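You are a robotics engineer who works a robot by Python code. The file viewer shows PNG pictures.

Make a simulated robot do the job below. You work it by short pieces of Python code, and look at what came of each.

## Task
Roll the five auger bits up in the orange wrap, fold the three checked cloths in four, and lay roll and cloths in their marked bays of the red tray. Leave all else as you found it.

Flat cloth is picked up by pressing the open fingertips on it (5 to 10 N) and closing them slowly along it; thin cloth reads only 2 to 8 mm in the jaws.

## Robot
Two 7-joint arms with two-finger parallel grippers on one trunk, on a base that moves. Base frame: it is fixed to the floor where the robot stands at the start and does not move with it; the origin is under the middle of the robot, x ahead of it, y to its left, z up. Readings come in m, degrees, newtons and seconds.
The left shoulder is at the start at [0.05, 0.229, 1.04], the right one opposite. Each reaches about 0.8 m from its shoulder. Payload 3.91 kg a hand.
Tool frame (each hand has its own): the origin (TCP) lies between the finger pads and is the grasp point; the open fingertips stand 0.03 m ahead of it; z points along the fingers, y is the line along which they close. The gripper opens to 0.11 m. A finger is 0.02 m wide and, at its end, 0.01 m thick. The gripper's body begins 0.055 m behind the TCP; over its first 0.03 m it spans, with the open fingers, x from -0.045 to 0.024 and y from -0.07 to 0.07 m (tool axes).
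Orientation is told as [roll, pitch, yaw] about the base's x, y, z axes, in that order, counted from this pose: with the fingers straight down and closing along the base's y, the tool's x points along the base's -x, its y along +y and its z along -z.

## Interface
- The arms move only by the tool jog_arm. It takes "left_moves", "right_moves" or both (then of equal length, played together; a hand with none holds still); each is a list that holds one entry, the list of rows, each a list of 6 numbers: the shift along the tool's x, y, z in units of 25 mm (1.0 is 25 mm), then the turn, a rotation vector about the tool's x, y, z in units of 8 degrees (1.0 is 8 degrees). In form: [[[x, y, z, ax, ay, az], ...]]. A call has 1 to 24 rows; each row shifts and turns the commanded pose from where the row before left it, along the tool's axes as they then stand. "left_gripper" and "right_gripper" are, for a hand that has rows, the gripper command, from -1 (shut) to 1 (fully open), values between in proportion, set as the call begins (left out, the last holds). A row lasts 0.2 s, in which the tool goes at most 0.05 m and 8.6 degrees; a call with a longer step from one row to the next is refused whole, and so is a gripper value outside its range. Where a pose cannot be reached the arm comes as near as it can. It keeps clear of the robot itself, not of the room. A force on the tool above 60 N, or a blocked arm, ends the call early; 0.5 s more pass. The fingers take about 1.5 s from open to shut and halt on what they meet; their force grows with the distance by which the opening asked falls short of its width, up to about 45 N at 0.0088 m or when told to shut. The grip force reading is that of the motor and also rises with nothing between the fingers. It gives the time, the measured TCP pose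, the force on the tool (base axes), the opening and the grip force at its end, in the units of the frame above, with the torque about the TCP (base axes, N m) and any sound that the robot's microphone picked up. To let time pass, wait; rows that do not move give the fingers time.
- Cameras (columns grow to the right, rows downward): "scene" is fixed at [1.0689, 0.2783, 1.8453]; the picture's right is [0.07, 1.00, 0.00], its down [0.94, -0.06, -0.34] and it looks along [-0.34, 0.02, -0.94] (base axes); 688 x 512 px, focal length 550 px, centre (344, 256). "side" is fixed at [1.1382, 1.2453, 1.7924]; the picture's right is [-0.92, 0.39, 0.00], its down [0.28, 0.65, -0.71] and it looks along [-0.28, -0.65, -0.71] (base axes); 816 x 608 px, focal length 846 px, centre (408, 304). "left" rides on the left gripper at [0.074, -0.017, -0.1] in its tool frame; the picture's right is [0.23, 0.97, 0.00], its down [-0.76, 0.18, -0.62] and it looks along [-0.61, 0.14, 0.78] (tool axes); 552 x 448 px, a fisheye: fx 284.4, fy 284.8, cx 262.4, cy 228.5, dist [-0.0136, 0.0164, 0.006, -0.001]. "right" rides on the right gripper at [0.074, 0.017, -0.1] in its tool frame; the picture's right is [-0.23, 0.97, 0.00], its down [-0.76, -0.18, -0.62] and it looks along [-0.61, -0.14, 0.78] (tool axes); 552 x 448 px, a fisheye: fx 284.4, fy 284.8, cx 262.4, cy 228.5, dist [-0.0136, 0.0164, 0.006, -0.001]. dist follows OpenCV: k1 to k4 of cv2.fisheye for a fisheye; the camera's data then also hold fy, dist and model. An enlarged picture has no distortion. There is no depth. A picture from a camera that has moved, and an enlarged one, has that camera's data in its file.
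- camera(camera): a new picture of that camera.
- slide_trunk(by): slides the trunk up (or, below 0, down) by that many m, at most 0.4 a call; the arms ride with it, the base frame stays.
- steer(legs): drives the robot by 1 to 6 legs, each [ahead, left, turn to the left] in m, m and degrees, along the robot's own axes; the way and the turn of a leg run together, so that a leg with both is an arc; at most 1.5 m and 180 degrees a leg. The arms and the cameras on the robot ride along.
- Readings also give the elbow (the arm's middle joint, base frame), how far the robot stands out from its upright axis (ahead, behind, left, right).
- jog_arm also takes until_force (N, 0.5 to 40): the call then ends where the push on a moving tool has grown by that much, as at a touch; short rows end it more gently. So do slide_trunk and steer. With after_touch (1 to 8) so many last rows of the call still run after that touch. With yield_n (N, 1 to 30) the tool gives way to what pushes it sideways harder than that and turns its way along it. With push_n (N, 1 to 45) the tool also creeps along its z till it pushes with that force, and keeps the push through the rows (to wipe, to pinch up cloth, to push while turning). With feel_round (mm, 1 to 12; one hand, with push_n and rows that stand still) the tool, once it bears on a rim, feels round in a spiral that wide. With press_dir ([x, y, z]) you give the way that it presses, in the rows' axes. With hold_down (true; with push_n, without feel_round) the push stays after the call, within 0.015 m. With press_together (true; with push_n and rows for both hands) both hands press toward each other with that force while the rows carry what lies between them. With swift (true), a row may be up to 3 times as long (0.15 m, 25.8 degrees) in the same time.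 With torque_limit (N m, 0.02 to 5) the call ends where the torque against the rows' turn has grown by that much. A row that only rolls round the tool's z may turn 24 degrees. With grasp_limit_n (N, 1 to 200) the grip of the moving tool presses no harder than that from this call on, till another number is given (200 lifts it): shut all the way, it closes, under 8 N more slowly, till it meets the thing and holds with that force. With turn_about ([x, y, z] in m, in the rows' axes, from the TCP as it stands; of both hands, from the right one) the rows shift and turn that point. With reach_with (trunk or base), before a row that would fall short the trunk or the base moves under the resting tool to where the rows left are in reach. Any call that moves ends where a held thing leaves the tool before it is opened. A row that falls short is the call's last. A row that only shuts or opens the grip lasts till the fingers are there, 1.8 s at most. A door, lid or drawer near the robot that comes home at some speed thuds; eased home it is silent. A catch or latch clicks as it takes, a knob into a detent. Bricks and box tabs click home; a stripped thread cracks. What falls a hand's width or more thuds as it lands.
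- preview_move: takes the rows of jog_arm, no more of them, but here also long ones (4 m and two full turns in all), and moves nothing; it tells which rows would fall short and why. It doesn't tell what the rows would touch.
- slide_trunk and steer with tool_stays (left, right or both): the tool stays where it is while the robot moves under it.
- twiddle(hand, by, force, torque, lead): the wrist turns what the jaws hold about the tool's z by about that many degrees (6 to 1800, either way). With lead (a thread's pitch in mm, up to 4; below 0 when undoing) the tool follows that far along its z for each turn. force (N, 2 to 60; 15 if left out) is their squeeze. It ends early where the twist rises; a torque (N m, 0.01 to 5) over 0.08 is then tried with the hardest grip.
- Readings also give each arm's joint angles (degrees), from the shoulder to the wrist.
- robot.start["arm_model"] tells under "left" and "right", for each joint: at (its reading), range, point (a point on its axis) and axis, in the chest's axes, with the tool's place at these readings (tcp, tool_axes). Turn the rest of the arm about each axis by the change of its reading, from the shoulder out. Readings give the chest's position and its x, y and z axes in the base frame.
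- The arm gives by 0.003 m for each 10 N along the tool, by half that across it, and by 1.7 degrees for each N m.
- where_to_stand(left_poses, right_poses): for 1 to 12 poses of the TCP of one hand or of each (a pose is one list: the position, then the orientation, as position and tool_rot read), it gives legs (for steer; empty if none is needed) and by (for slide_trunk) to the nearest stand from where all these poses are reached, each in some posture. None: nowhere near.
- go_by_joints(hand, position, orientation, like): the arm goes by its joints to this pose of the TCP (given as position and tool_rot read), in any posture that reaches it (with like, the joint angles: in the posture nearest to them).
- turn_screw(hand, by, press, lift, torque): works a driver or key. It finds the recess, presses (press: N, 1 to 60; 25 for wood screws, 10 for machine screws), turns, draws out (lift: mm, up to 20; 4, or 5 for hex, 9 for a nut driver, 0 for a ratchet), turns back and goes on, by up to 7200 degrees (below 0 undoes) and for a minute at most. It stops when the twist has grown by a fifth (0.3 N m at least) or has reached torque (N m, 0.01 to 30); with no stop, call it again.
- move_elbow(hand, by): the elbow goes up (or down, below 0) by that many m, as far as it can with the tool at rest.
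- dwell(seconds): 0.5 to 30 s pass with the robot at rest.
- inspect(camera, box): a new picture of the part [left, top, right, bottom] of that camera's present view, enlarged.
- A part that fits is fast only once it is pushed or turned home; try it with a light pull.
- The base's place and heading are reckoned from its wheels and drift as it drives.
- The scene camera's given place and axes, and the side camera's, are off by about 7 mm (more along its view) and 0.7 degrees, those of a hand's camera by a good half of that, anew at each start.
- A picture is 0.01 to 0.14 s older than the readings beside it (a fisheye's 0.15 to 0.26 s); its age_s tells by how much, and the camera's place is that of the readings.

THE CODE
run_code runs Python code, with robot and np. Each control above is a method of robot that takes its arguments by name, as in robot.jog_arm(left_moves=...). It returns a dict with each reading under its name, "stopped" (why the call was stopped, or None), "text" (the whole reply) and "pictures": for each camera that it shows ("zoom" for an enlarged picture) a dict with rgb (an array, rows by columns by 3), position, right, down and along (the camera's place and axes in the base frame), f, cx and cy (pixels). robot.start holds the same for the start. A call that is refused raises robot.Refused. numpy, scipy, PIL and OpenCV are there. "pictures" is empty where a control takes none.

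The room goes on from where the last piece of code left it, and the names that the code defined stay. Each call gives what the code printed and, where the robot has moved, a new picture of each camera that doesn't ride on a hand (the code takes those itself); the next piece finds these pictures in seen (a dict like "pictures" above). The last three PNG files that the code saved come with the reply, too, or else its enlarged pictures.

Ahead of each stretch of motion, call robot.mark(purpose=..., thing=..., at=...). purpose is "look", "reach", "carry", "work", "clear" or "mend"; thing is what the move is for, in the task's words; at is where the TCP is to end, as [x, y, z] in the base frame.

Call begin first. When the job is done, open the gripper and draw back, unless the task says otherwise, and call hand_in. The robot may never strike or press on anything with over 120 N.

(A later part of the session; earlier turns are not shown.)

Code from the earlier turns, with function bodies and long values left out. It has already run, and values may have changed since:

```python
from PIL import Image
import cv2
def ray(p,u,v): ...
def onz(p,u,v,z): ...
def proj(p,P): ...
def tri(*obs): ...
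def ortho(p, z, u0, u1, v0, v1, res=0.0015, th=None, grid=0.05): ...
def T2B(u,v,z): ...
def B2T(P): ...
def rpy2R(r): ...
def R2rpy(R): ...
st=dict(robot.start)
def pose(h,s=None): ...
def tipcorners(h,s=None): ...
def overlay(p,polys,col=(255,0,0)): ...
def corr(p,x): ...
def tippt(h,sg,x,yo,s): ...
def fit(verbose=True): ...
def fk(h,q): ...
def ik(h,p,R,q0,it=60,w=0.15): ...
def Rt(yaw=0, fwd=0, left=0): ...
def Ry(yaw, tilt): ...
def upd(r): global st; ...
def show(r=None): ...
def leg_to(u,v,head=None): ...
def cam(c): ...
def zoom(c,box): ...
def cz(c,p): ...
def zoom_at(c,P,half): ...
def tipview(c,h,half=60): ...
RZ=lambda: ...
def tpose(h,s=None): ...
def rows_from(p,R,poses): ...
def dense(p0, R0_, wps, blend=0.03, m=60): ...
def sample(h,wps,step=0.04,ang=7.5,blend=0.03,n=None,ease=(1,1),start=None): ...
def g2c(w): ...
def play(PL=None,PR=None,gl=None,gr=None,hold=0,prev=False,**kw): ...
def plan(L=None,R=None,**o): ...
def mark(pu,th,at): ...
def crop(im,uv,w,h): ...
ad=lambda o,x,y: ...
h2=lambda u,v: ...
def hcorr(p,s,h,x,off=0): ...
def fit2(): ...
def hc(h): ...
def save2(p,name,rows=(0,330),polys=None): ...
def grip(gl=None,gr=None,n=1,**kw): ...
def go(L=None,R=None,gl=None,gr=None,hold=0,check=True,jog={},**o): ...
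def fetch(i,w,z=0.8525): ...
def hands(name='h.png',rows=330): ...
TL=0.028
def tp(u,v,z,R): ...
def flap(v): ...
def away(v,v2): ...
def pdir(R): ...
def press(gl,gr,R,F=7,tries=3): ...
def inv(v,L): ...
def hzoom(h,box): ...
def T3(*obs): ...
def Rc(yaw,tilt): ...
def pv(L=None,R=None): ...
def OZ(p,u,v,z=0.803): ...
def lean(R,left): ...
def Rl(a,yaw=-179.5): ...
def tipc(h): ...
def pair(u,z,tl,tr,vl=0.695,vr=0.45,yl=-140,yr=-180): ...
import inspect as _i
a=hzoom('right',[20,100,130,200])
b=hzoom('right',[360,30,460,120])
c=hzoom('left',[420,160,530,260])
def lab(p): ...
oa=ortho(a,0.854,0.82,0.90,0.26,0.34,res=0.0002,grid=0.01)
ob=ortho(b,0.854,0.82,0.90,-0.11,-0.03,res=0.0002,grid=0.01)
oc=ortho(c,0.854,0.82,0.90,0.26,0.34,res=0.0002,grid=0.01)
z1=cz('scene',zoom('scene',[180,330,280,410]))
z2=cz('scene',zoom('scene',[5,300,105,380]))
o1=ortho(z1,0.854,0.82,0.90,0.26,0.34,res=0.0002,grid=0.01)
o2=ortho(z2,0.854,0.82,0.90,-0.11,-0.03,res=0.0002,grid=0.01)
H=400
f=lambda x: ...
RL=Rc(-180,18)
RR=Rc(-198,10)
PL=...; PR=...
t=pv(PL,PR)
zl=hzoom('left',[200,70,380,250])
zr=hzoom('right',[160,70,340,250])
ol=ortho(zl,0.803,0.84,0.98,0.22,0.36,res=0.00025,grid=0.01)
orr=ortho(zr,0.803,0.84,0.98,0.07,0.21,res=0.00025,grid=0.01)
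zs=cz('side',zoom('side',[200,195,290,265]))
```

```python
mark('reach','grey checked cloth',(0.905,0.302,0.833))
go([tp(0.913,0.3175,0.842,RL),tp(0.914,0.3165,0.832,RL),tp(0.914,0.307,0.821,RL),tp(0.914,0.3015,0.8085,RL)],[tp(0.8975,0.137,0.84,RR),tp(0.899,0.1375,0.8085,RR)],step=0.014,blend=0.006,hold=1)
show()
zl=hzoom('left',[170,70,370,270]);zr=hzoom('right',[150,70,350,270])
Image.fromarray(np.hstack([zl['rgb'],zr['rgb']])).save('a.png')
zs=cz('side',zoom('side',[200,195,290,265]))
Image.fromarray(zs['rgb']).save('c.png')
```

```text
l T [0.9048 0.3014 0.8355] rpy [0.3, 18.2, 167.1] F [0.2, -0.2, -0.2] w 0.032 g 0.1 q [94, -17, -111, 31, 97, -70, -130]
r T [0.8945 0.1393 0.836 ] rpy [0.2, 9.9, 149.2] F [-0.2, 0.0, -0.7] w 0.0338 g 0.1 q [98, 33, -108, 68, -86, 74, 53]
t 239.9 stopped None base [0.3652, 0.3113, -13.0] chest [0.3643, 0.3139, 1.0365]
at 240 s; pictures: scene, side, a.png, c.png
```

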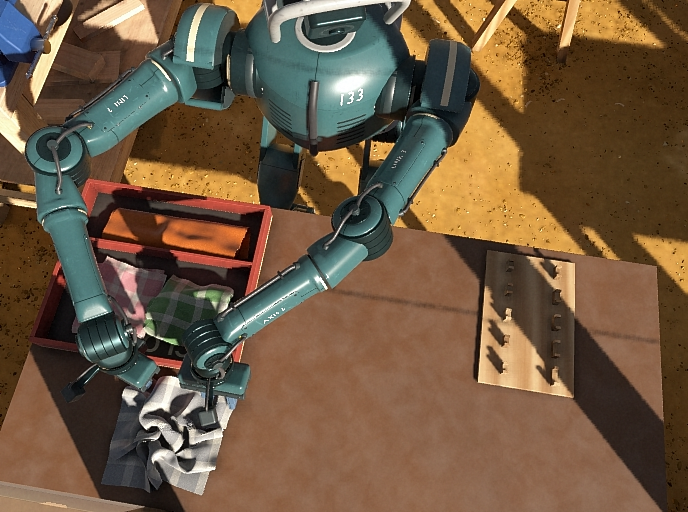

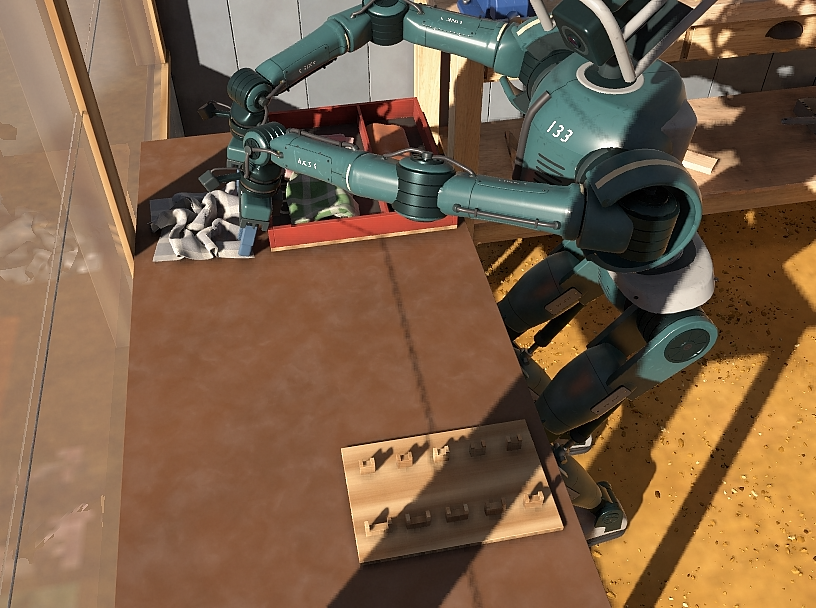

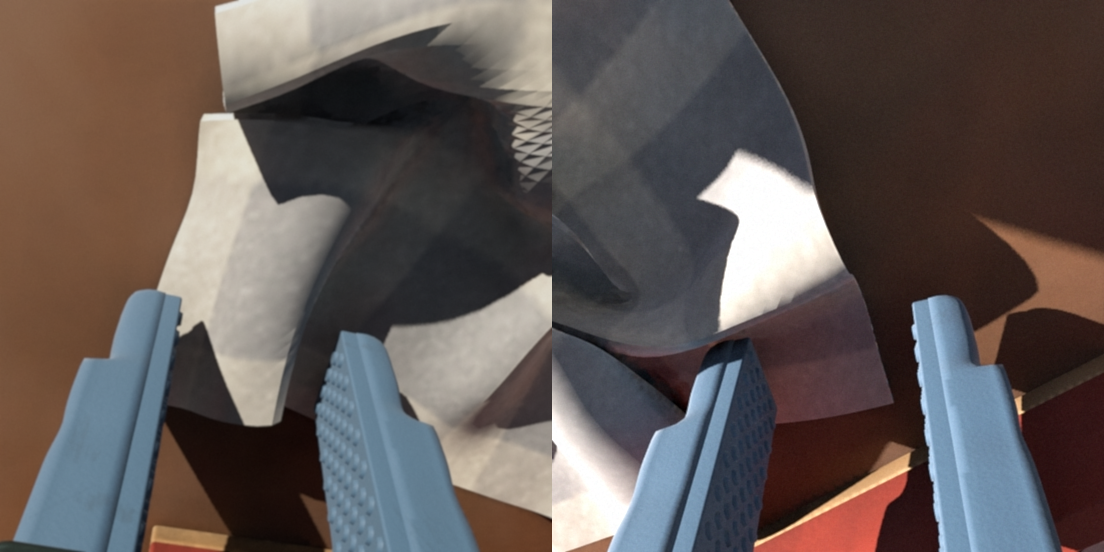

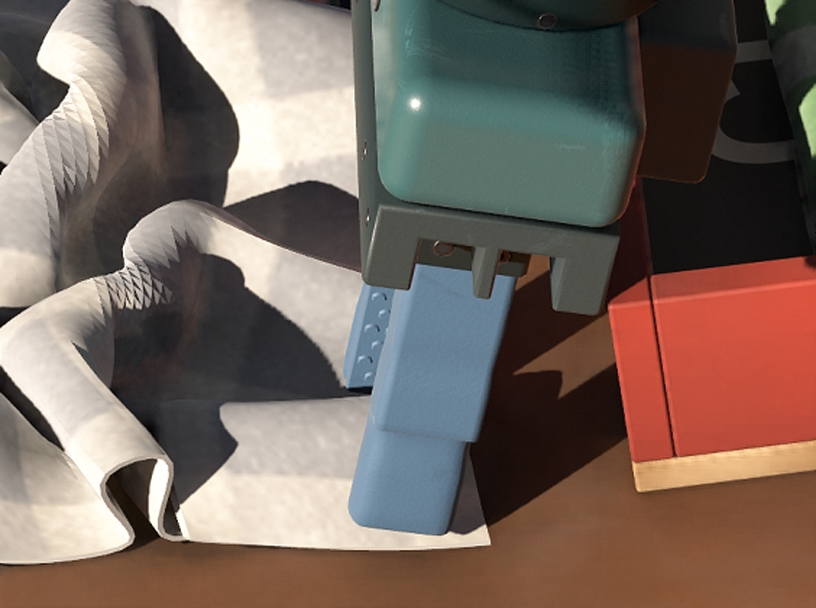

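```python
mark('work','grey checked cloth',(0.905,0.3135,0.83))
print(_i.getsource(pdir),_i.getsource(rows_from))
press(0.032,0.034,Rc(-190,14),F=5.5);show()
pL,RLc=tpose('left');pR,RRc=tpose('right')
PL=[(pL+np.array([0,d,0]),RLc) for d in(0.004,0.009,0.012,0.012)];PR=[(pR,RRc)]*4
play(PL,PR,gl=0.056,gr=0,push_n=5.5,press_dir=pdir(Rc(-190,14)),grasp_limit_n=30);show()
zl=hzoom('left',[150,70,370,290]);zr=hzoom('right',[150,70,350,270])
Image.fromarray(np.hstack([zl['rgb'],zr['rgb']])).save('a.png')
zs=cz('side',zoom('side',[200,205,290,275]))
Image.fromarray(zs['rgb']).save('c.png')
```

```text
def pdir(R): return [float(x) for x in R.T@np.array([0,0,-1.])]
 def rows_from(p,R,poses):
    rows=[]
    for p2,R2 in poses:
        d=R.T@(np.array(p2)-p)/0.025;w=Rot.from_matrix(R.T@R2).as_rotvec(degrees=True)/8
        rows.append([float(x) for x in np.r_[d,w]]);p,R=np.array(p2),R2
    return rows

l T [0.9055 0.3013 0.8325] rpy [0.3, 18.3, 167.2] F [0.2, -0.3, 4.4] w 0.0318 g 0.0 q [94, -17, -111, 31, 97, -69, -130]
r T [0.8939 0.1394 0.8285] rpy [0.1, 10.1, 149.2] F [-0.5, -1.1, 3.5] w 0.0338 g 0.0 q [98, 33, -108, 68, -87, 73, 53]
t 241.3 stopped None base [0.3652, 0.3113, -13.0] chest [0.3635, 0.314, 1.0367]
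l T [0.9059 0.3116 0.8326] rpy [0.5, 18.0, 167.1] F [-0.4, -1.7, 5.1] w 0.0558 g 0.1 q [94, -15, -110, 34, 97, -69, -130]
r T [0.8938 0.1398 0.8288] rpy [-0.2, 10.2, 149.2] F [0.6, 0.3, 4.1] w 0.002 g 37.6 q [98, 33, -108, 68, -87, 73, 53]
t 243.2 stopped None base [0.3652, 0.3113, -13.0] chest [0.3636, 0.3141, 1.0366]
at 243 s; pictures: scene, side, a.png, c.png
```

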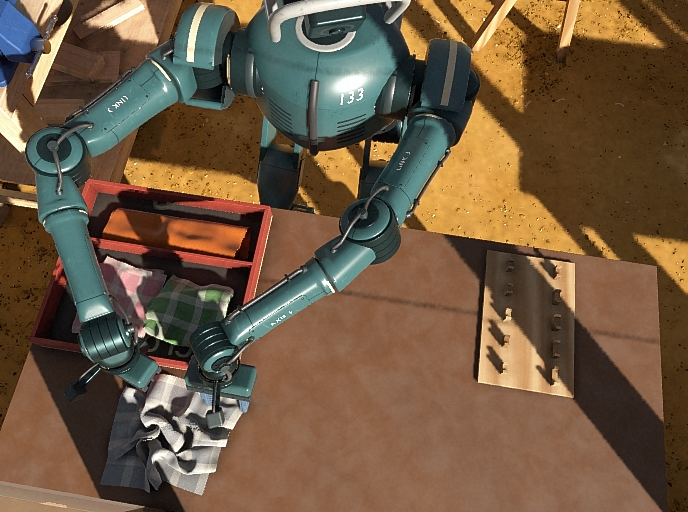

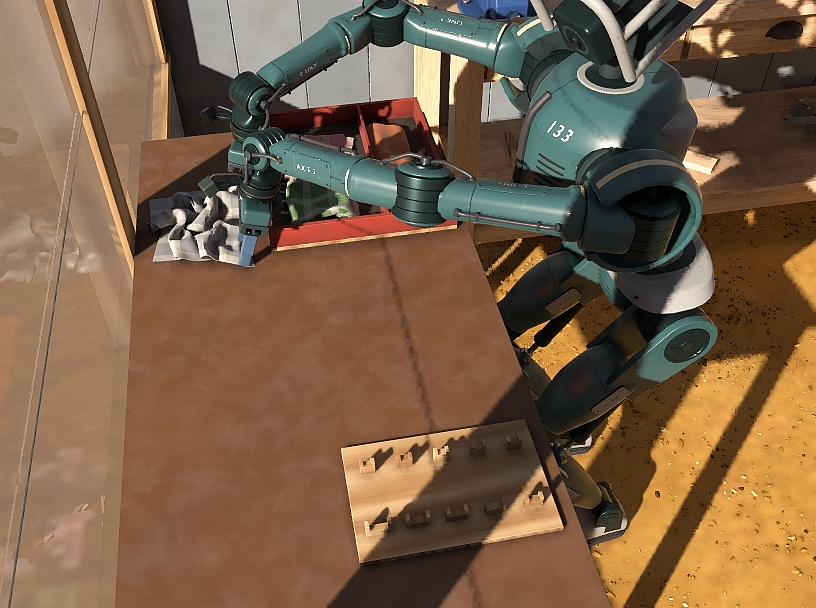

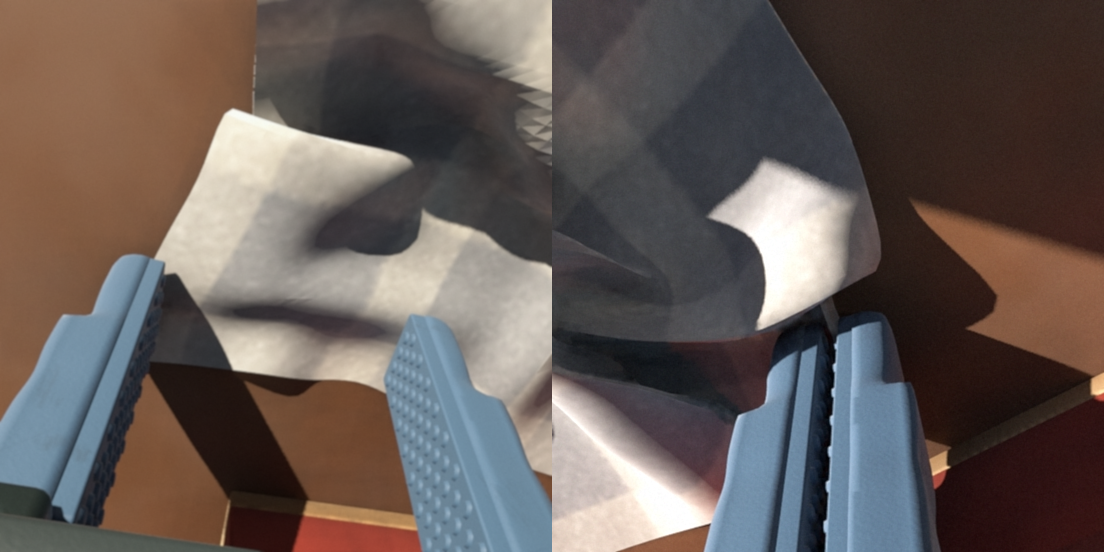

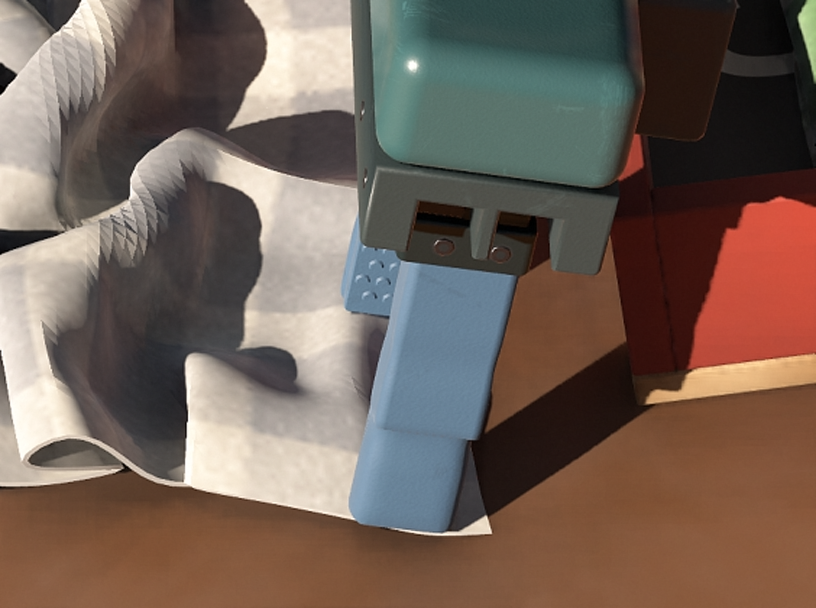

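```python
ol=ortho(zl,0.803,0.86,0.98,0.26,0.38,res=0.00025,grid=0.01)
mark('reach','grey checked cloth',(0.905,0.338,0.833))
go(L=[tp(0.914,0.313,0.8165,RL),tp(0.914,0.337,0.8165,RL),tp(0.914,0.338,0.8095,RL)],gl=None,step=0.016,blend=0.005,n=1,check=False) if False else None
Image.fromarray(ol).save('a.png')
```

```text
at 243 s; pictures: a.png
```

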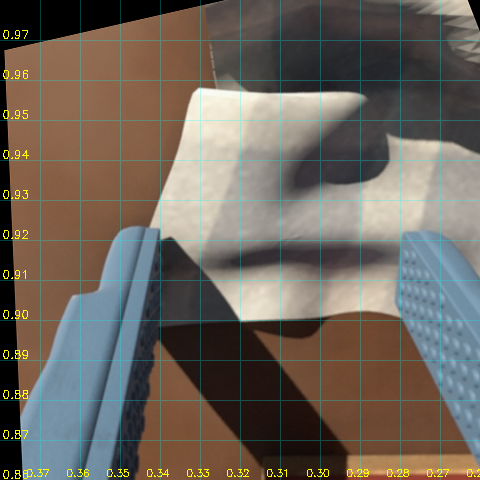

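```python
mark('reach','grey checked cloth',(0.906,0.349,0.833))
go(L=[tp(0.9145,0.312,0.819,RL),tp(0.915,0.348,0.819,RL),tp(0.915,0.3495,0.8085,RL)],step=0.016,blend=0.006)
zl=hzoom('left',[150,70,370,290]);ol=ortho(zl,0.803,0.86,0.98,0.28,0.40,res=0.00025,grid=0.01)
show();Image.fromarray(np.hstack([zl['rgb'][:480],ol[:480]])).save('a.png')
```

```text
l T [0.9059 0.3506 0.8328] rpy [0.0, 17.9, 167.0] F [0.6, -0.5, 1.5] w 0.0558 g 0.1 q [96, -6, -110, 46, 94, -68, -127]
r T [0.8938 0.1396 0.8288] rpy [-0.2, 10.0, 149.1] F [-0.7, -0.3, 4.5] w 0.0022 g 27.9 q [98, 33, -108, 68, -87, 73, 53]
t 244.8 stopped None base [0.3652, 0.3113, -13.0] chest [0.3637, 0.314, 1.0366]
at 245 s; pictures: scene, side, a.png
```

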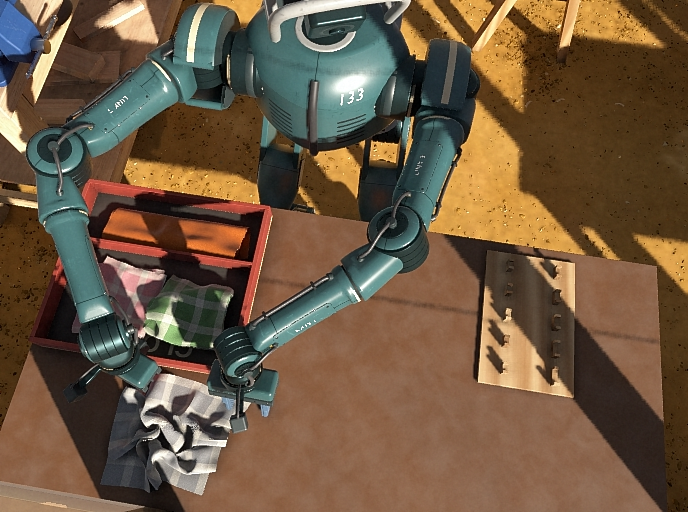

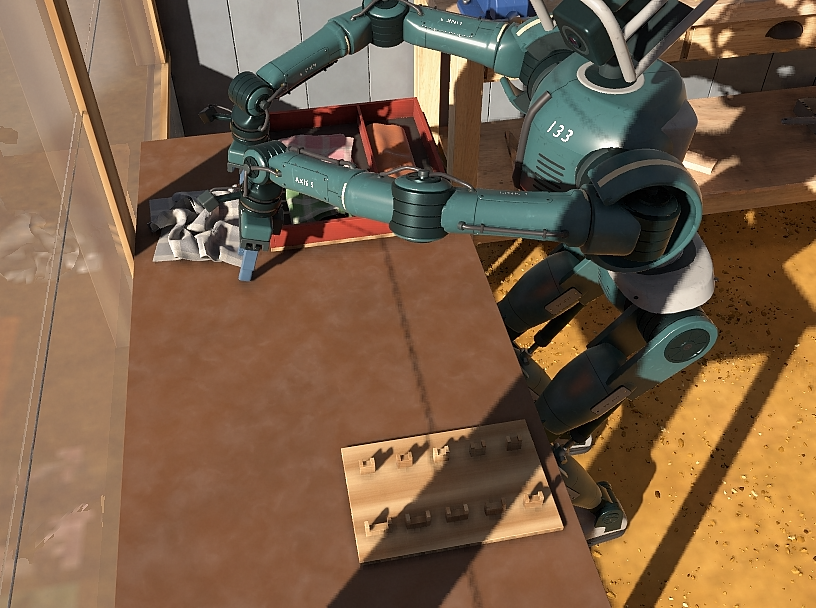

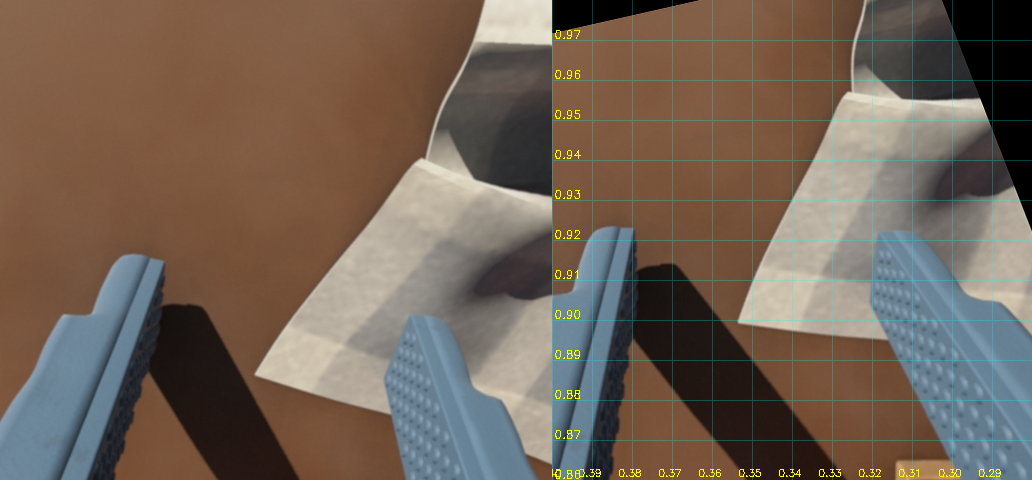

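```python
grip(gl=0.056,n=2,push_n=6,press_dir=pdir(RL));show()
if st['left_contact_force'][2]<3.5: grip(gl=0.056,n=1,push_n=6,press_dir=pdir(RL));show()
grip(gl=0,n=5,push_n=6,press_dir=pdir(RL),grasp_limit_n=30);show()
zl=hzoom('left',[170,70,370,270]);zr=hzoom('right',[150,70,350,270])
Image.fromarray(np.hstack([zl['rgb'],zr['rgb']])).save('a.png')
zs=cz('side',zoom('side',[200,210,290,280]))
Image.fromarray(zs['rgb']).save('c.png')
```

```text
l T [0.9059 0.3507 0.8325] rpy [0.1, 18.0, 167.1] F [0.6, -0.5, 4.3] w 0.0558 g 0.0 q [96, -6, -110, 46, 94, -68, -126]
r T [0.8938 0.1396 0.8288] rpy [-0.2, 10.0, 149.1] F [-0.6, -0.3, 4.3] w 0.0022 g 27.3 q [98, 33, -108, 68, -87, 73, 53]
t 245.4 stopped None base [0.3652, 0.3113, -13.0] chest [0.3636, 0.3141, 1.0366]
l T [0.906  0.3505 0.8325] rpy [-0.4, 18.1, 166.8] F [-0.1, 0.1, 6.1] w 0.0024 g 28.0 q [96, -6, -110, 46, 94, -68, -127]
r T [0.8937 0.1396 0.8288] rpy [-0.2, 10.0, 149.1] F [0.0, -0.5, 3.8] w 0.0022 g 27.5 q [98, 33, -108, 68, -87, 73, 53]
t 248.8 stopped None base [0.3652, 0.3113, -13.0] chest [0.3634, 0.3141, 1.0366]
at 249 s; pictures: scene, side, a.png, c.png
```

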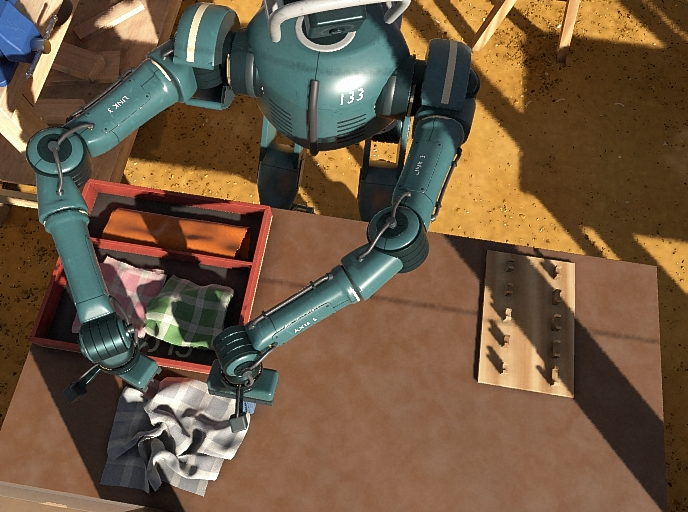

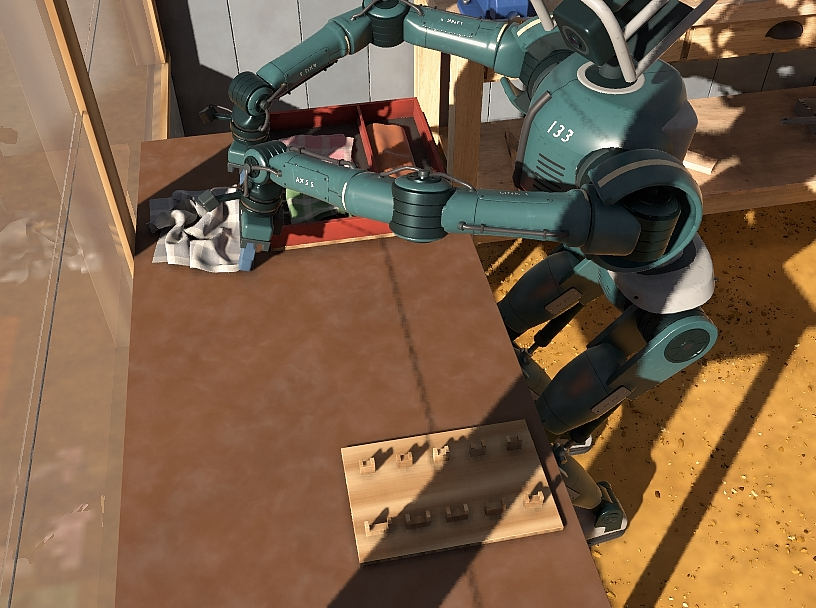

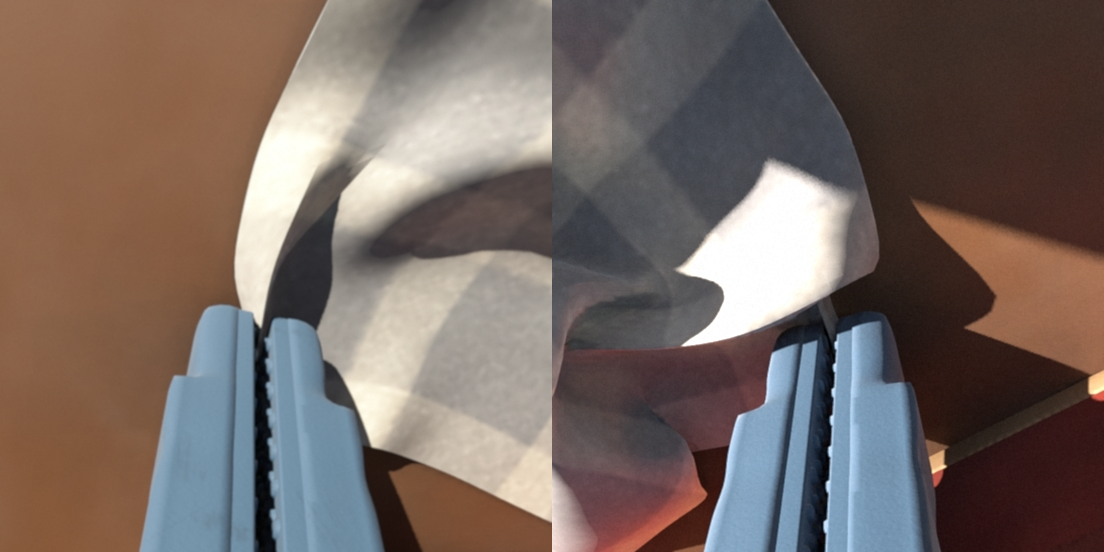

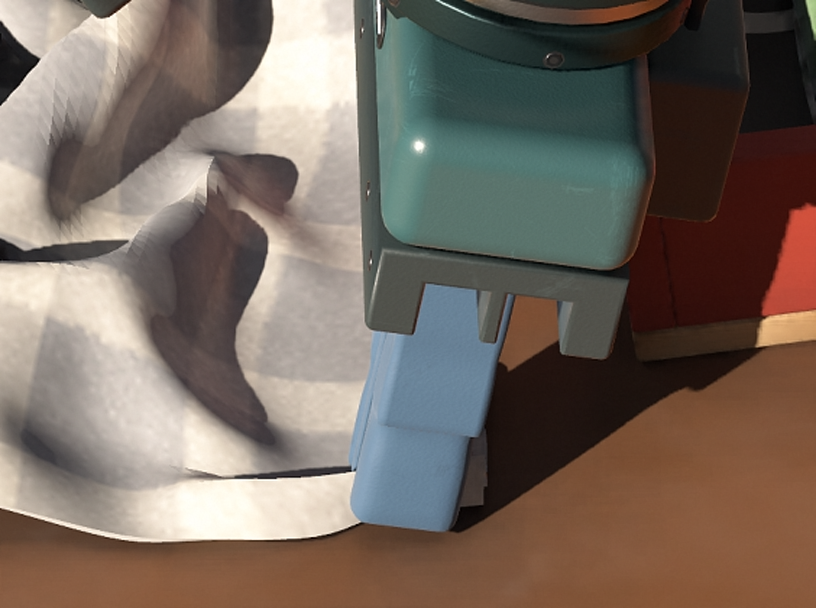

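```python
VC=0.515;hs=0.1225
WL=[tp(0.915,0.385,0.90,Rc(-180,20)),tp(0.905,0.50,1.035,Rc(-180,27)),tp(0.885,VC+hs-0.01,1.135,Rc(-180,34)),tp(0.75,VC+hs,1.14,Rc(-180,26)),tp(0.59,VC+hs,1.125,Rc(-180,20))]
WR=[tp(0.905,0.148,0.90,Rc(-190,15)),tp(0.903,0.256,1.035,Rc(-182,27)),tp(0.885,VC-hs-0.01,1.135,Rc(-180,34)),tp(0.75,VC-hs,1.14,Rc(-180,26)),tp(0.59,VC-hs,1.125,Rc(-180,20))]
PL,PR=plan(WL,WR,step=0.036,blend=0.04)
print(len(PL));
for a,b in zip(PL,PR):
    ta=a[0]+TL*a[1][:,2];tb=b[0]+TL*b[1][:,2];print(ta.round(3),tb.round(3),round(np.linalg.norm(ta-tb),4))
print(pv(PL,PR))
```

```text
22
[0.915 0.357 0.822] [0.9   0.14  0.818] 0.2174
[0.915 0.369 0.855] [0.902 0.143 0.853] 0.2258
[0.915 0.382 0.887] [0.904 0.149 0.887] 0.2331
[0.914 0.4   0.917] [0.905 0.164 0.918] 0.2369
[0.912 0.423 0.944] [0.904 0.185 0.946] 0.2381
[0.91  0.445 0.971] [0.904 0.206 0.973] 0.239
[0.908 0.468 0.997] [0.904 0.228 1.   ] 0.2399
[0.906 0.491 1.024] [0.903 0.251 1.027] 0.2404
[0.902 0.517 1.047] [0.9   0.276 1.05 ] 0.2407
[0.898 0.544 1.069] [0.896 0.303 1.072] 0.241
[0.894 0.571 1.091] [0.893 0.33  1.093] 0.2413
[0.89  0.598 1.112] [0.888 0.357 1.115] 0.2417
[0.874 0.622 1.131] [0.87  0.379 1.132] 0.2432
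[0.84  0.631 1.137] [0.837 0.386 1.137] 0.2448
[0.804 0.633 1.138] [0.801 0.389 1.138] 0.2448
[0.769 0.636 1.139] [0.766 0.391 1.139] 0.2449
[0.733 0.637 1.138] [0.731 0.392 1.138] 0.245
[0.698 0.638 1.135] [0.696 0.392 1.135] 0.245
[0.662 0.638 1.132] [0.661 0.392 1.132] 0.245
[0.627 0.638 1.128] [0.627 0.392 1.128] 0.245
[0.602 0.638 1.126] [0.602 0.392 1.126] 0.245
[0.59  0.638 1.125] [0.59  0.392 1.125] 0.245
every row is in reach
at 249 s; pictures: scene, side
```

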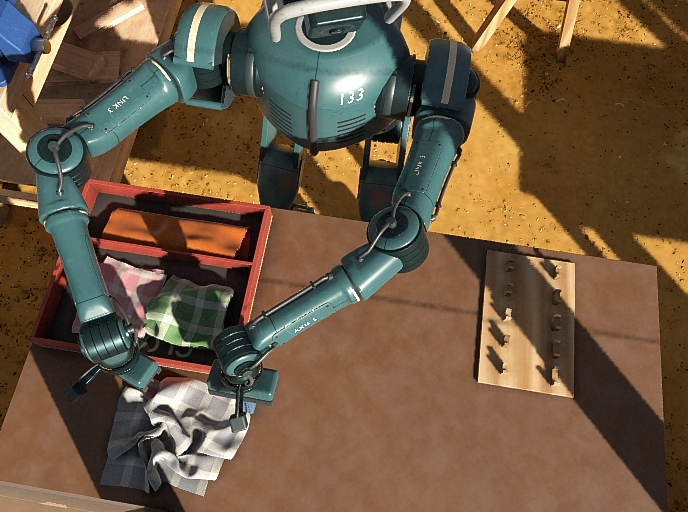

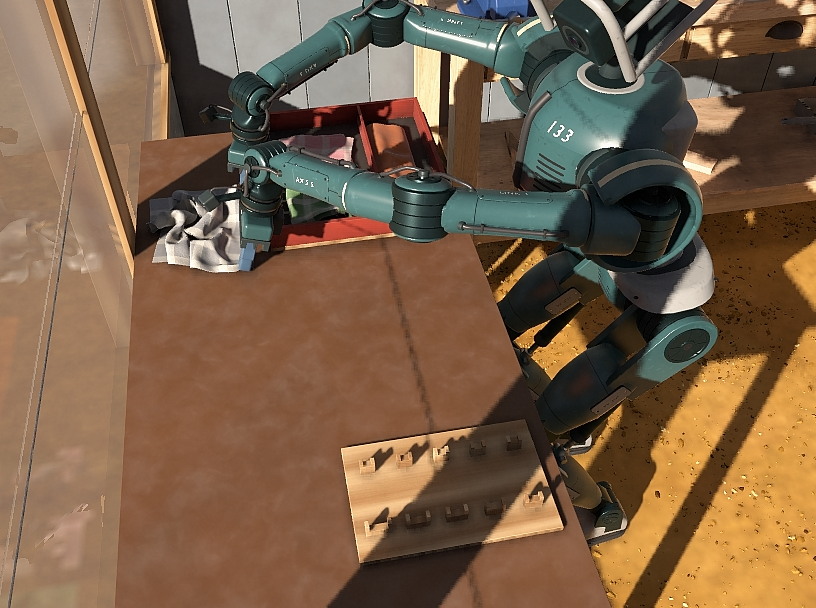

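```python
zl=hzoom('left',[250,60,500,310]);zr=hzoom('right',[20,70,270,320])
g=lambda x:(255*(x/255.)**0.6).astype(np.uint8)
Image.fromarray(cv2.resize(np.hstack([zl['rgb'],g(zr['rgb'])]),None,fx=1.3,fy=1.3)).save('a.png')
ol=ortho(zl,0.803,0.84,1.0,0.10,0.38,res=0.0004,grid=0.02);orr=ortho(zr,0.803,0.84,1.0,0.10,0.38,res=0.0004,grid=0.02)
Image.fromarray(np.vstack([ol,g(orr)])).save('b.png')
```

```text
at 249 s; pictures: a.png, b.png
```

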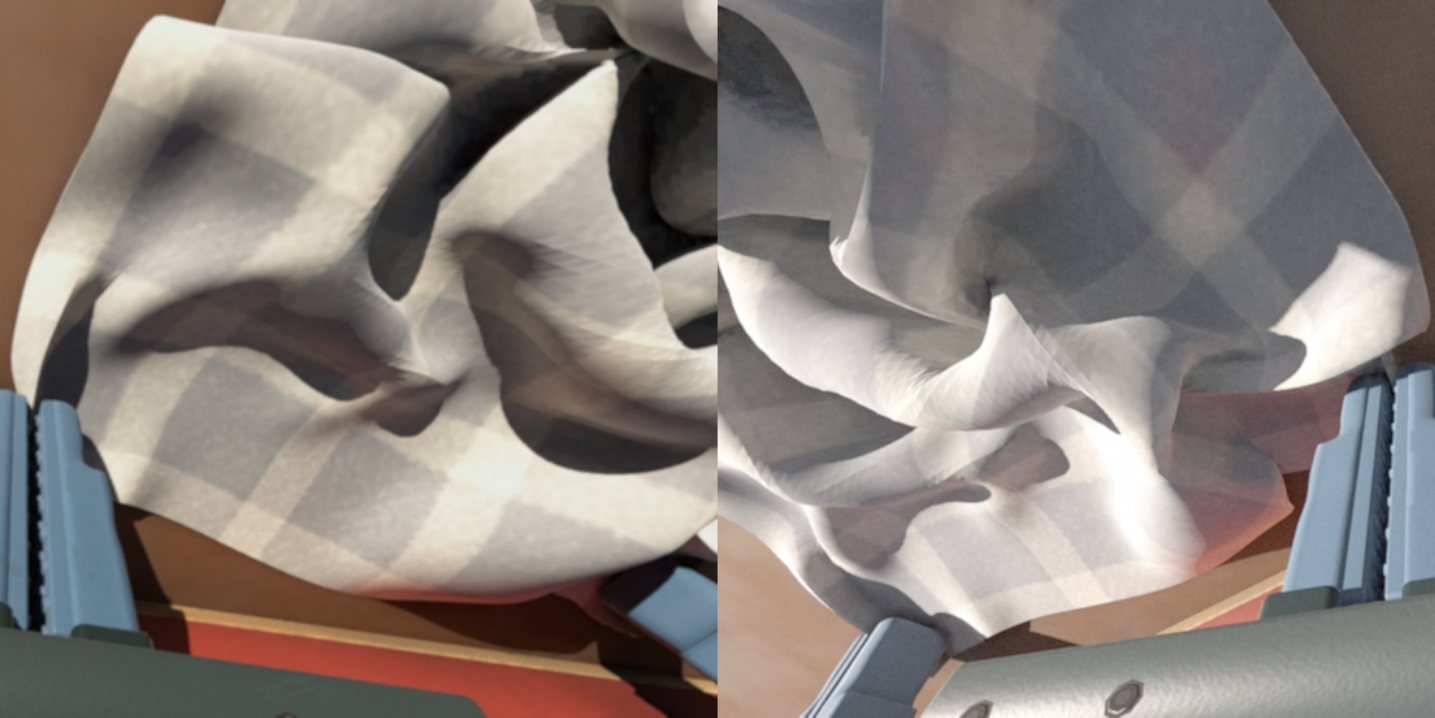

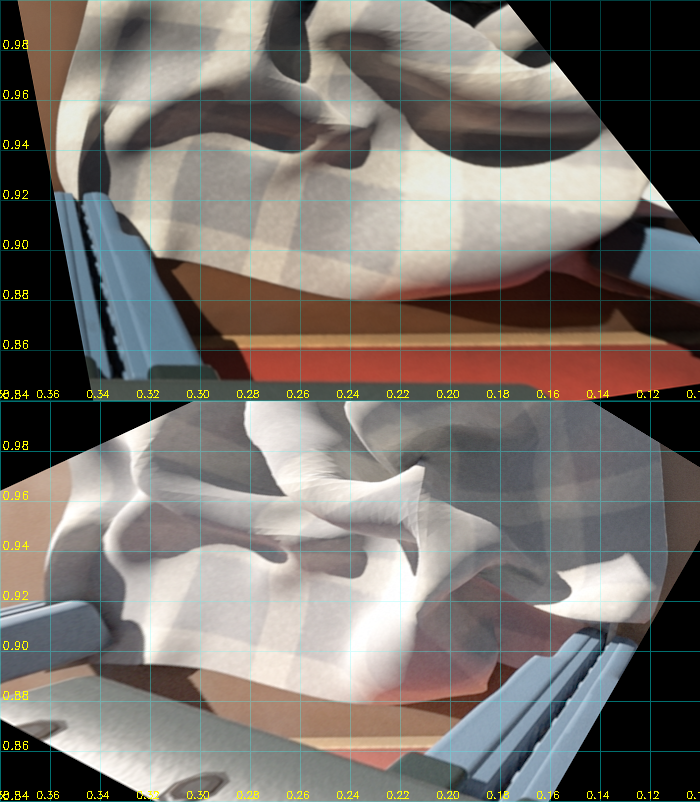

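```python
VC=0.515;hs=0.121
WL=[tp(0.915,0.384,0.90,Rc(-180,20)),tp(0.905,0.498,1.035,Rc(-180,27)),tp(0.885,VC+hs-0.01,1.135,Rc(-180,34)),tp(0.75,VC+hs,1.14,Rc(-180,26)),tp(0.59,VC+hs,1.125,Rc(-180,20))]
WR=[tp(0.905,0.150,0.90,Rc(-190,15)),tp(0.903,0.257,1.035,Rc(-182,27)),tp(0.885,VC-hs-0.01,1.135,Rc(-180,34)),tp(0.75,VC-hs,1.14,Rc(-180,26)),tp(0.59,VC-hs,1.125,Rc(-180,20))]
mark('carry','grey checked cloth',(0.58,VC+hs,1.15))
go(WL,WR,step=0.036,blend=0.04,hold=1);show()
pl,pr=hands('h.png',rows=400)
zs=cz('side',zoom('side',[280,60,560,370]));Image.fromarray(zs['rgb']).save('a.png')
zc=cz('scene',zoom('scene',[230,90,500,340]));Image.fromarray(zc['rgb']).save('b.png')
```

```text
l T [0.5803 0.6364 1.1479] rpy [0.2, 19.8, 167.6] F [0.2, -0.5, -0.1] w 0.0024 g 27.8 q [151, 62, -93, 120, 124, -108, -117]
r T [0.5795 0.3926 1.1487] rpy [0.2, 20.1, 167.3] F [0.2, 0.2, -0.6] w 0.0022 g 27.5 q [140, 15, -81, 102, -58, 99, 92]
t 253.6 stopped None base [0.3652, 0.3113, -13.0] chest [0.3641, 0.3139, 1.0368]
at 254 s; pictures: scene, side, h.png, a.png, b.png
```

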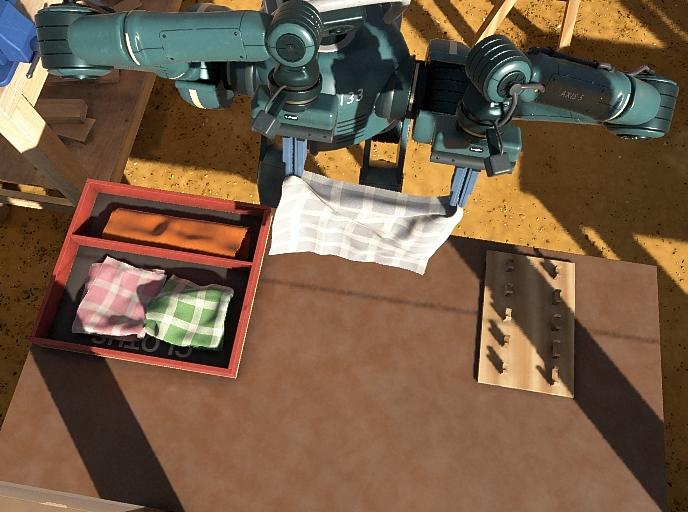

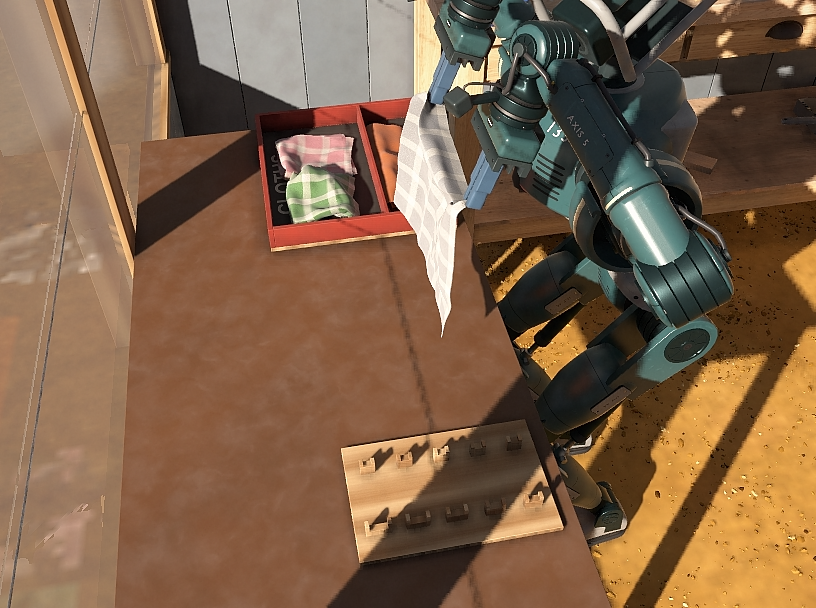

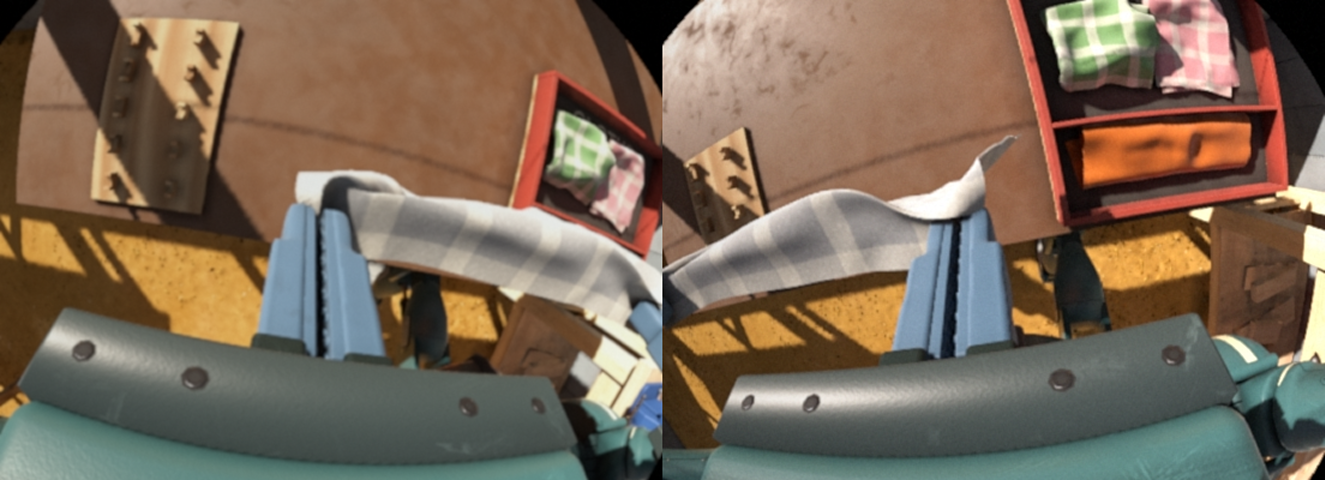

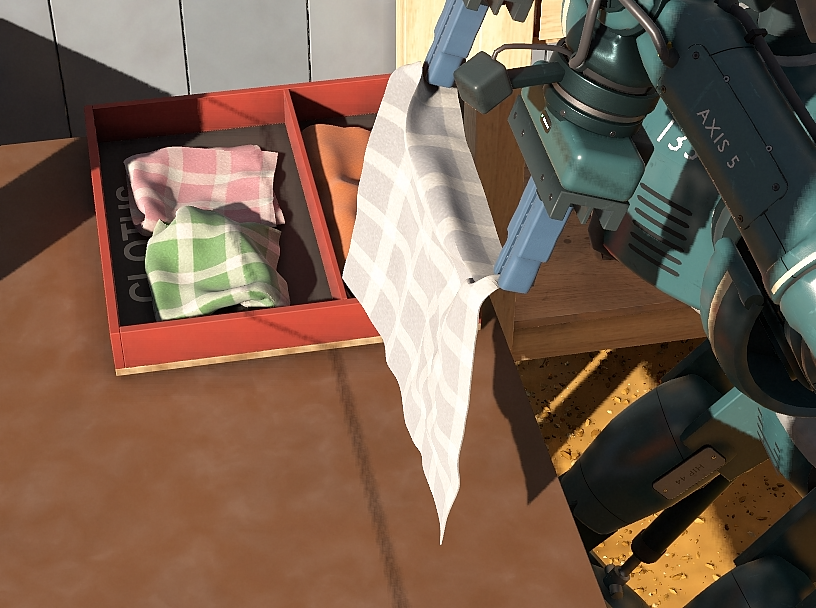

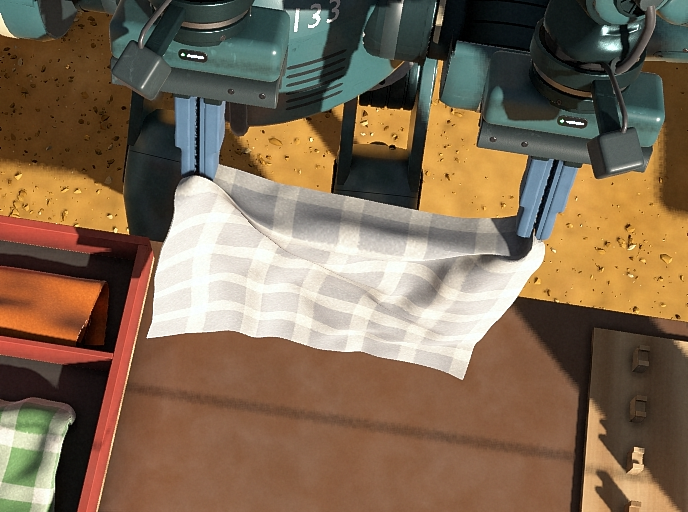

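```python
print('BR',T3((zc,148,337),(zs,343,277)));print('BL',T3((zc,463,379),(zs,441,544)))
def W(vc,hs,pts,sgn):
    return [tp(u,vc+sgn*hs,z,Rc(-180,t)) for u,z,t in pts]
pts=[(0.61,1.08,20),(0.70,1.038,20),(0.83,0.955,20),(0.77,0.925,18),(0.69,0.875,16),(0.66,0.83,15),(0.66,0.81,15)]
PL,PR=plan(W(VC,hs,pts,1),W(VC,hs,pts,-1),step=0.03);print(len(PL),pv(PL,PR))
```

```text
BR (array([0.6534, 0.3422, 0.9114]), np.float64(0.0056))
BL (array([0.6272, 0.6286, 0.8685]), np.float64(0.0036))
19 every row is in reach
at 256 s; pictures: scene, side
```

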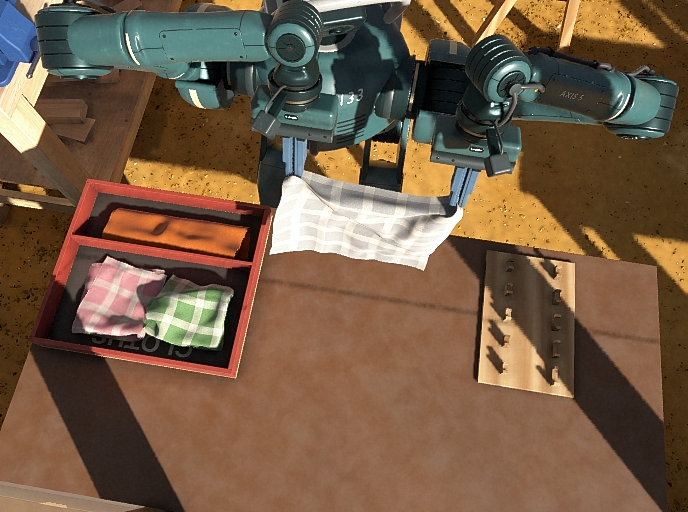

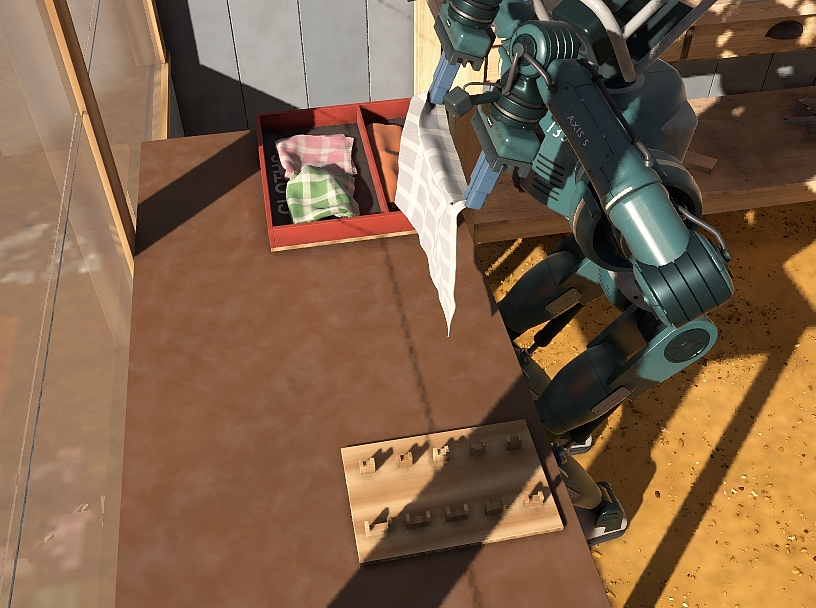

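```python
zs=cz('side',zoom('side',[340,70,520,350]));Image.fromarray(zs['rgb']).save('a.png')
zc=cz('scene',zoom('scene',[255,130,485,290]));Image.fromarray(zc['rgb']).save('b.png')
z3=cz('side',zoom('side',[385,70,475,140]));z4=cz('scene',zoom('scene',[260,150,350,220]))
zr=hzoom('right',[150,70,350,270])
Image.fromarray(np.hstack([cv2.resize(z3['rgb'],(604,450)),cv2.resize(z4['rgb'],(604,450)),cv2.resize(zr['rgb'],(450,450))])).save('c.png')
```

```text
at 256 s; pictures: a.png, b.png, c.png
```

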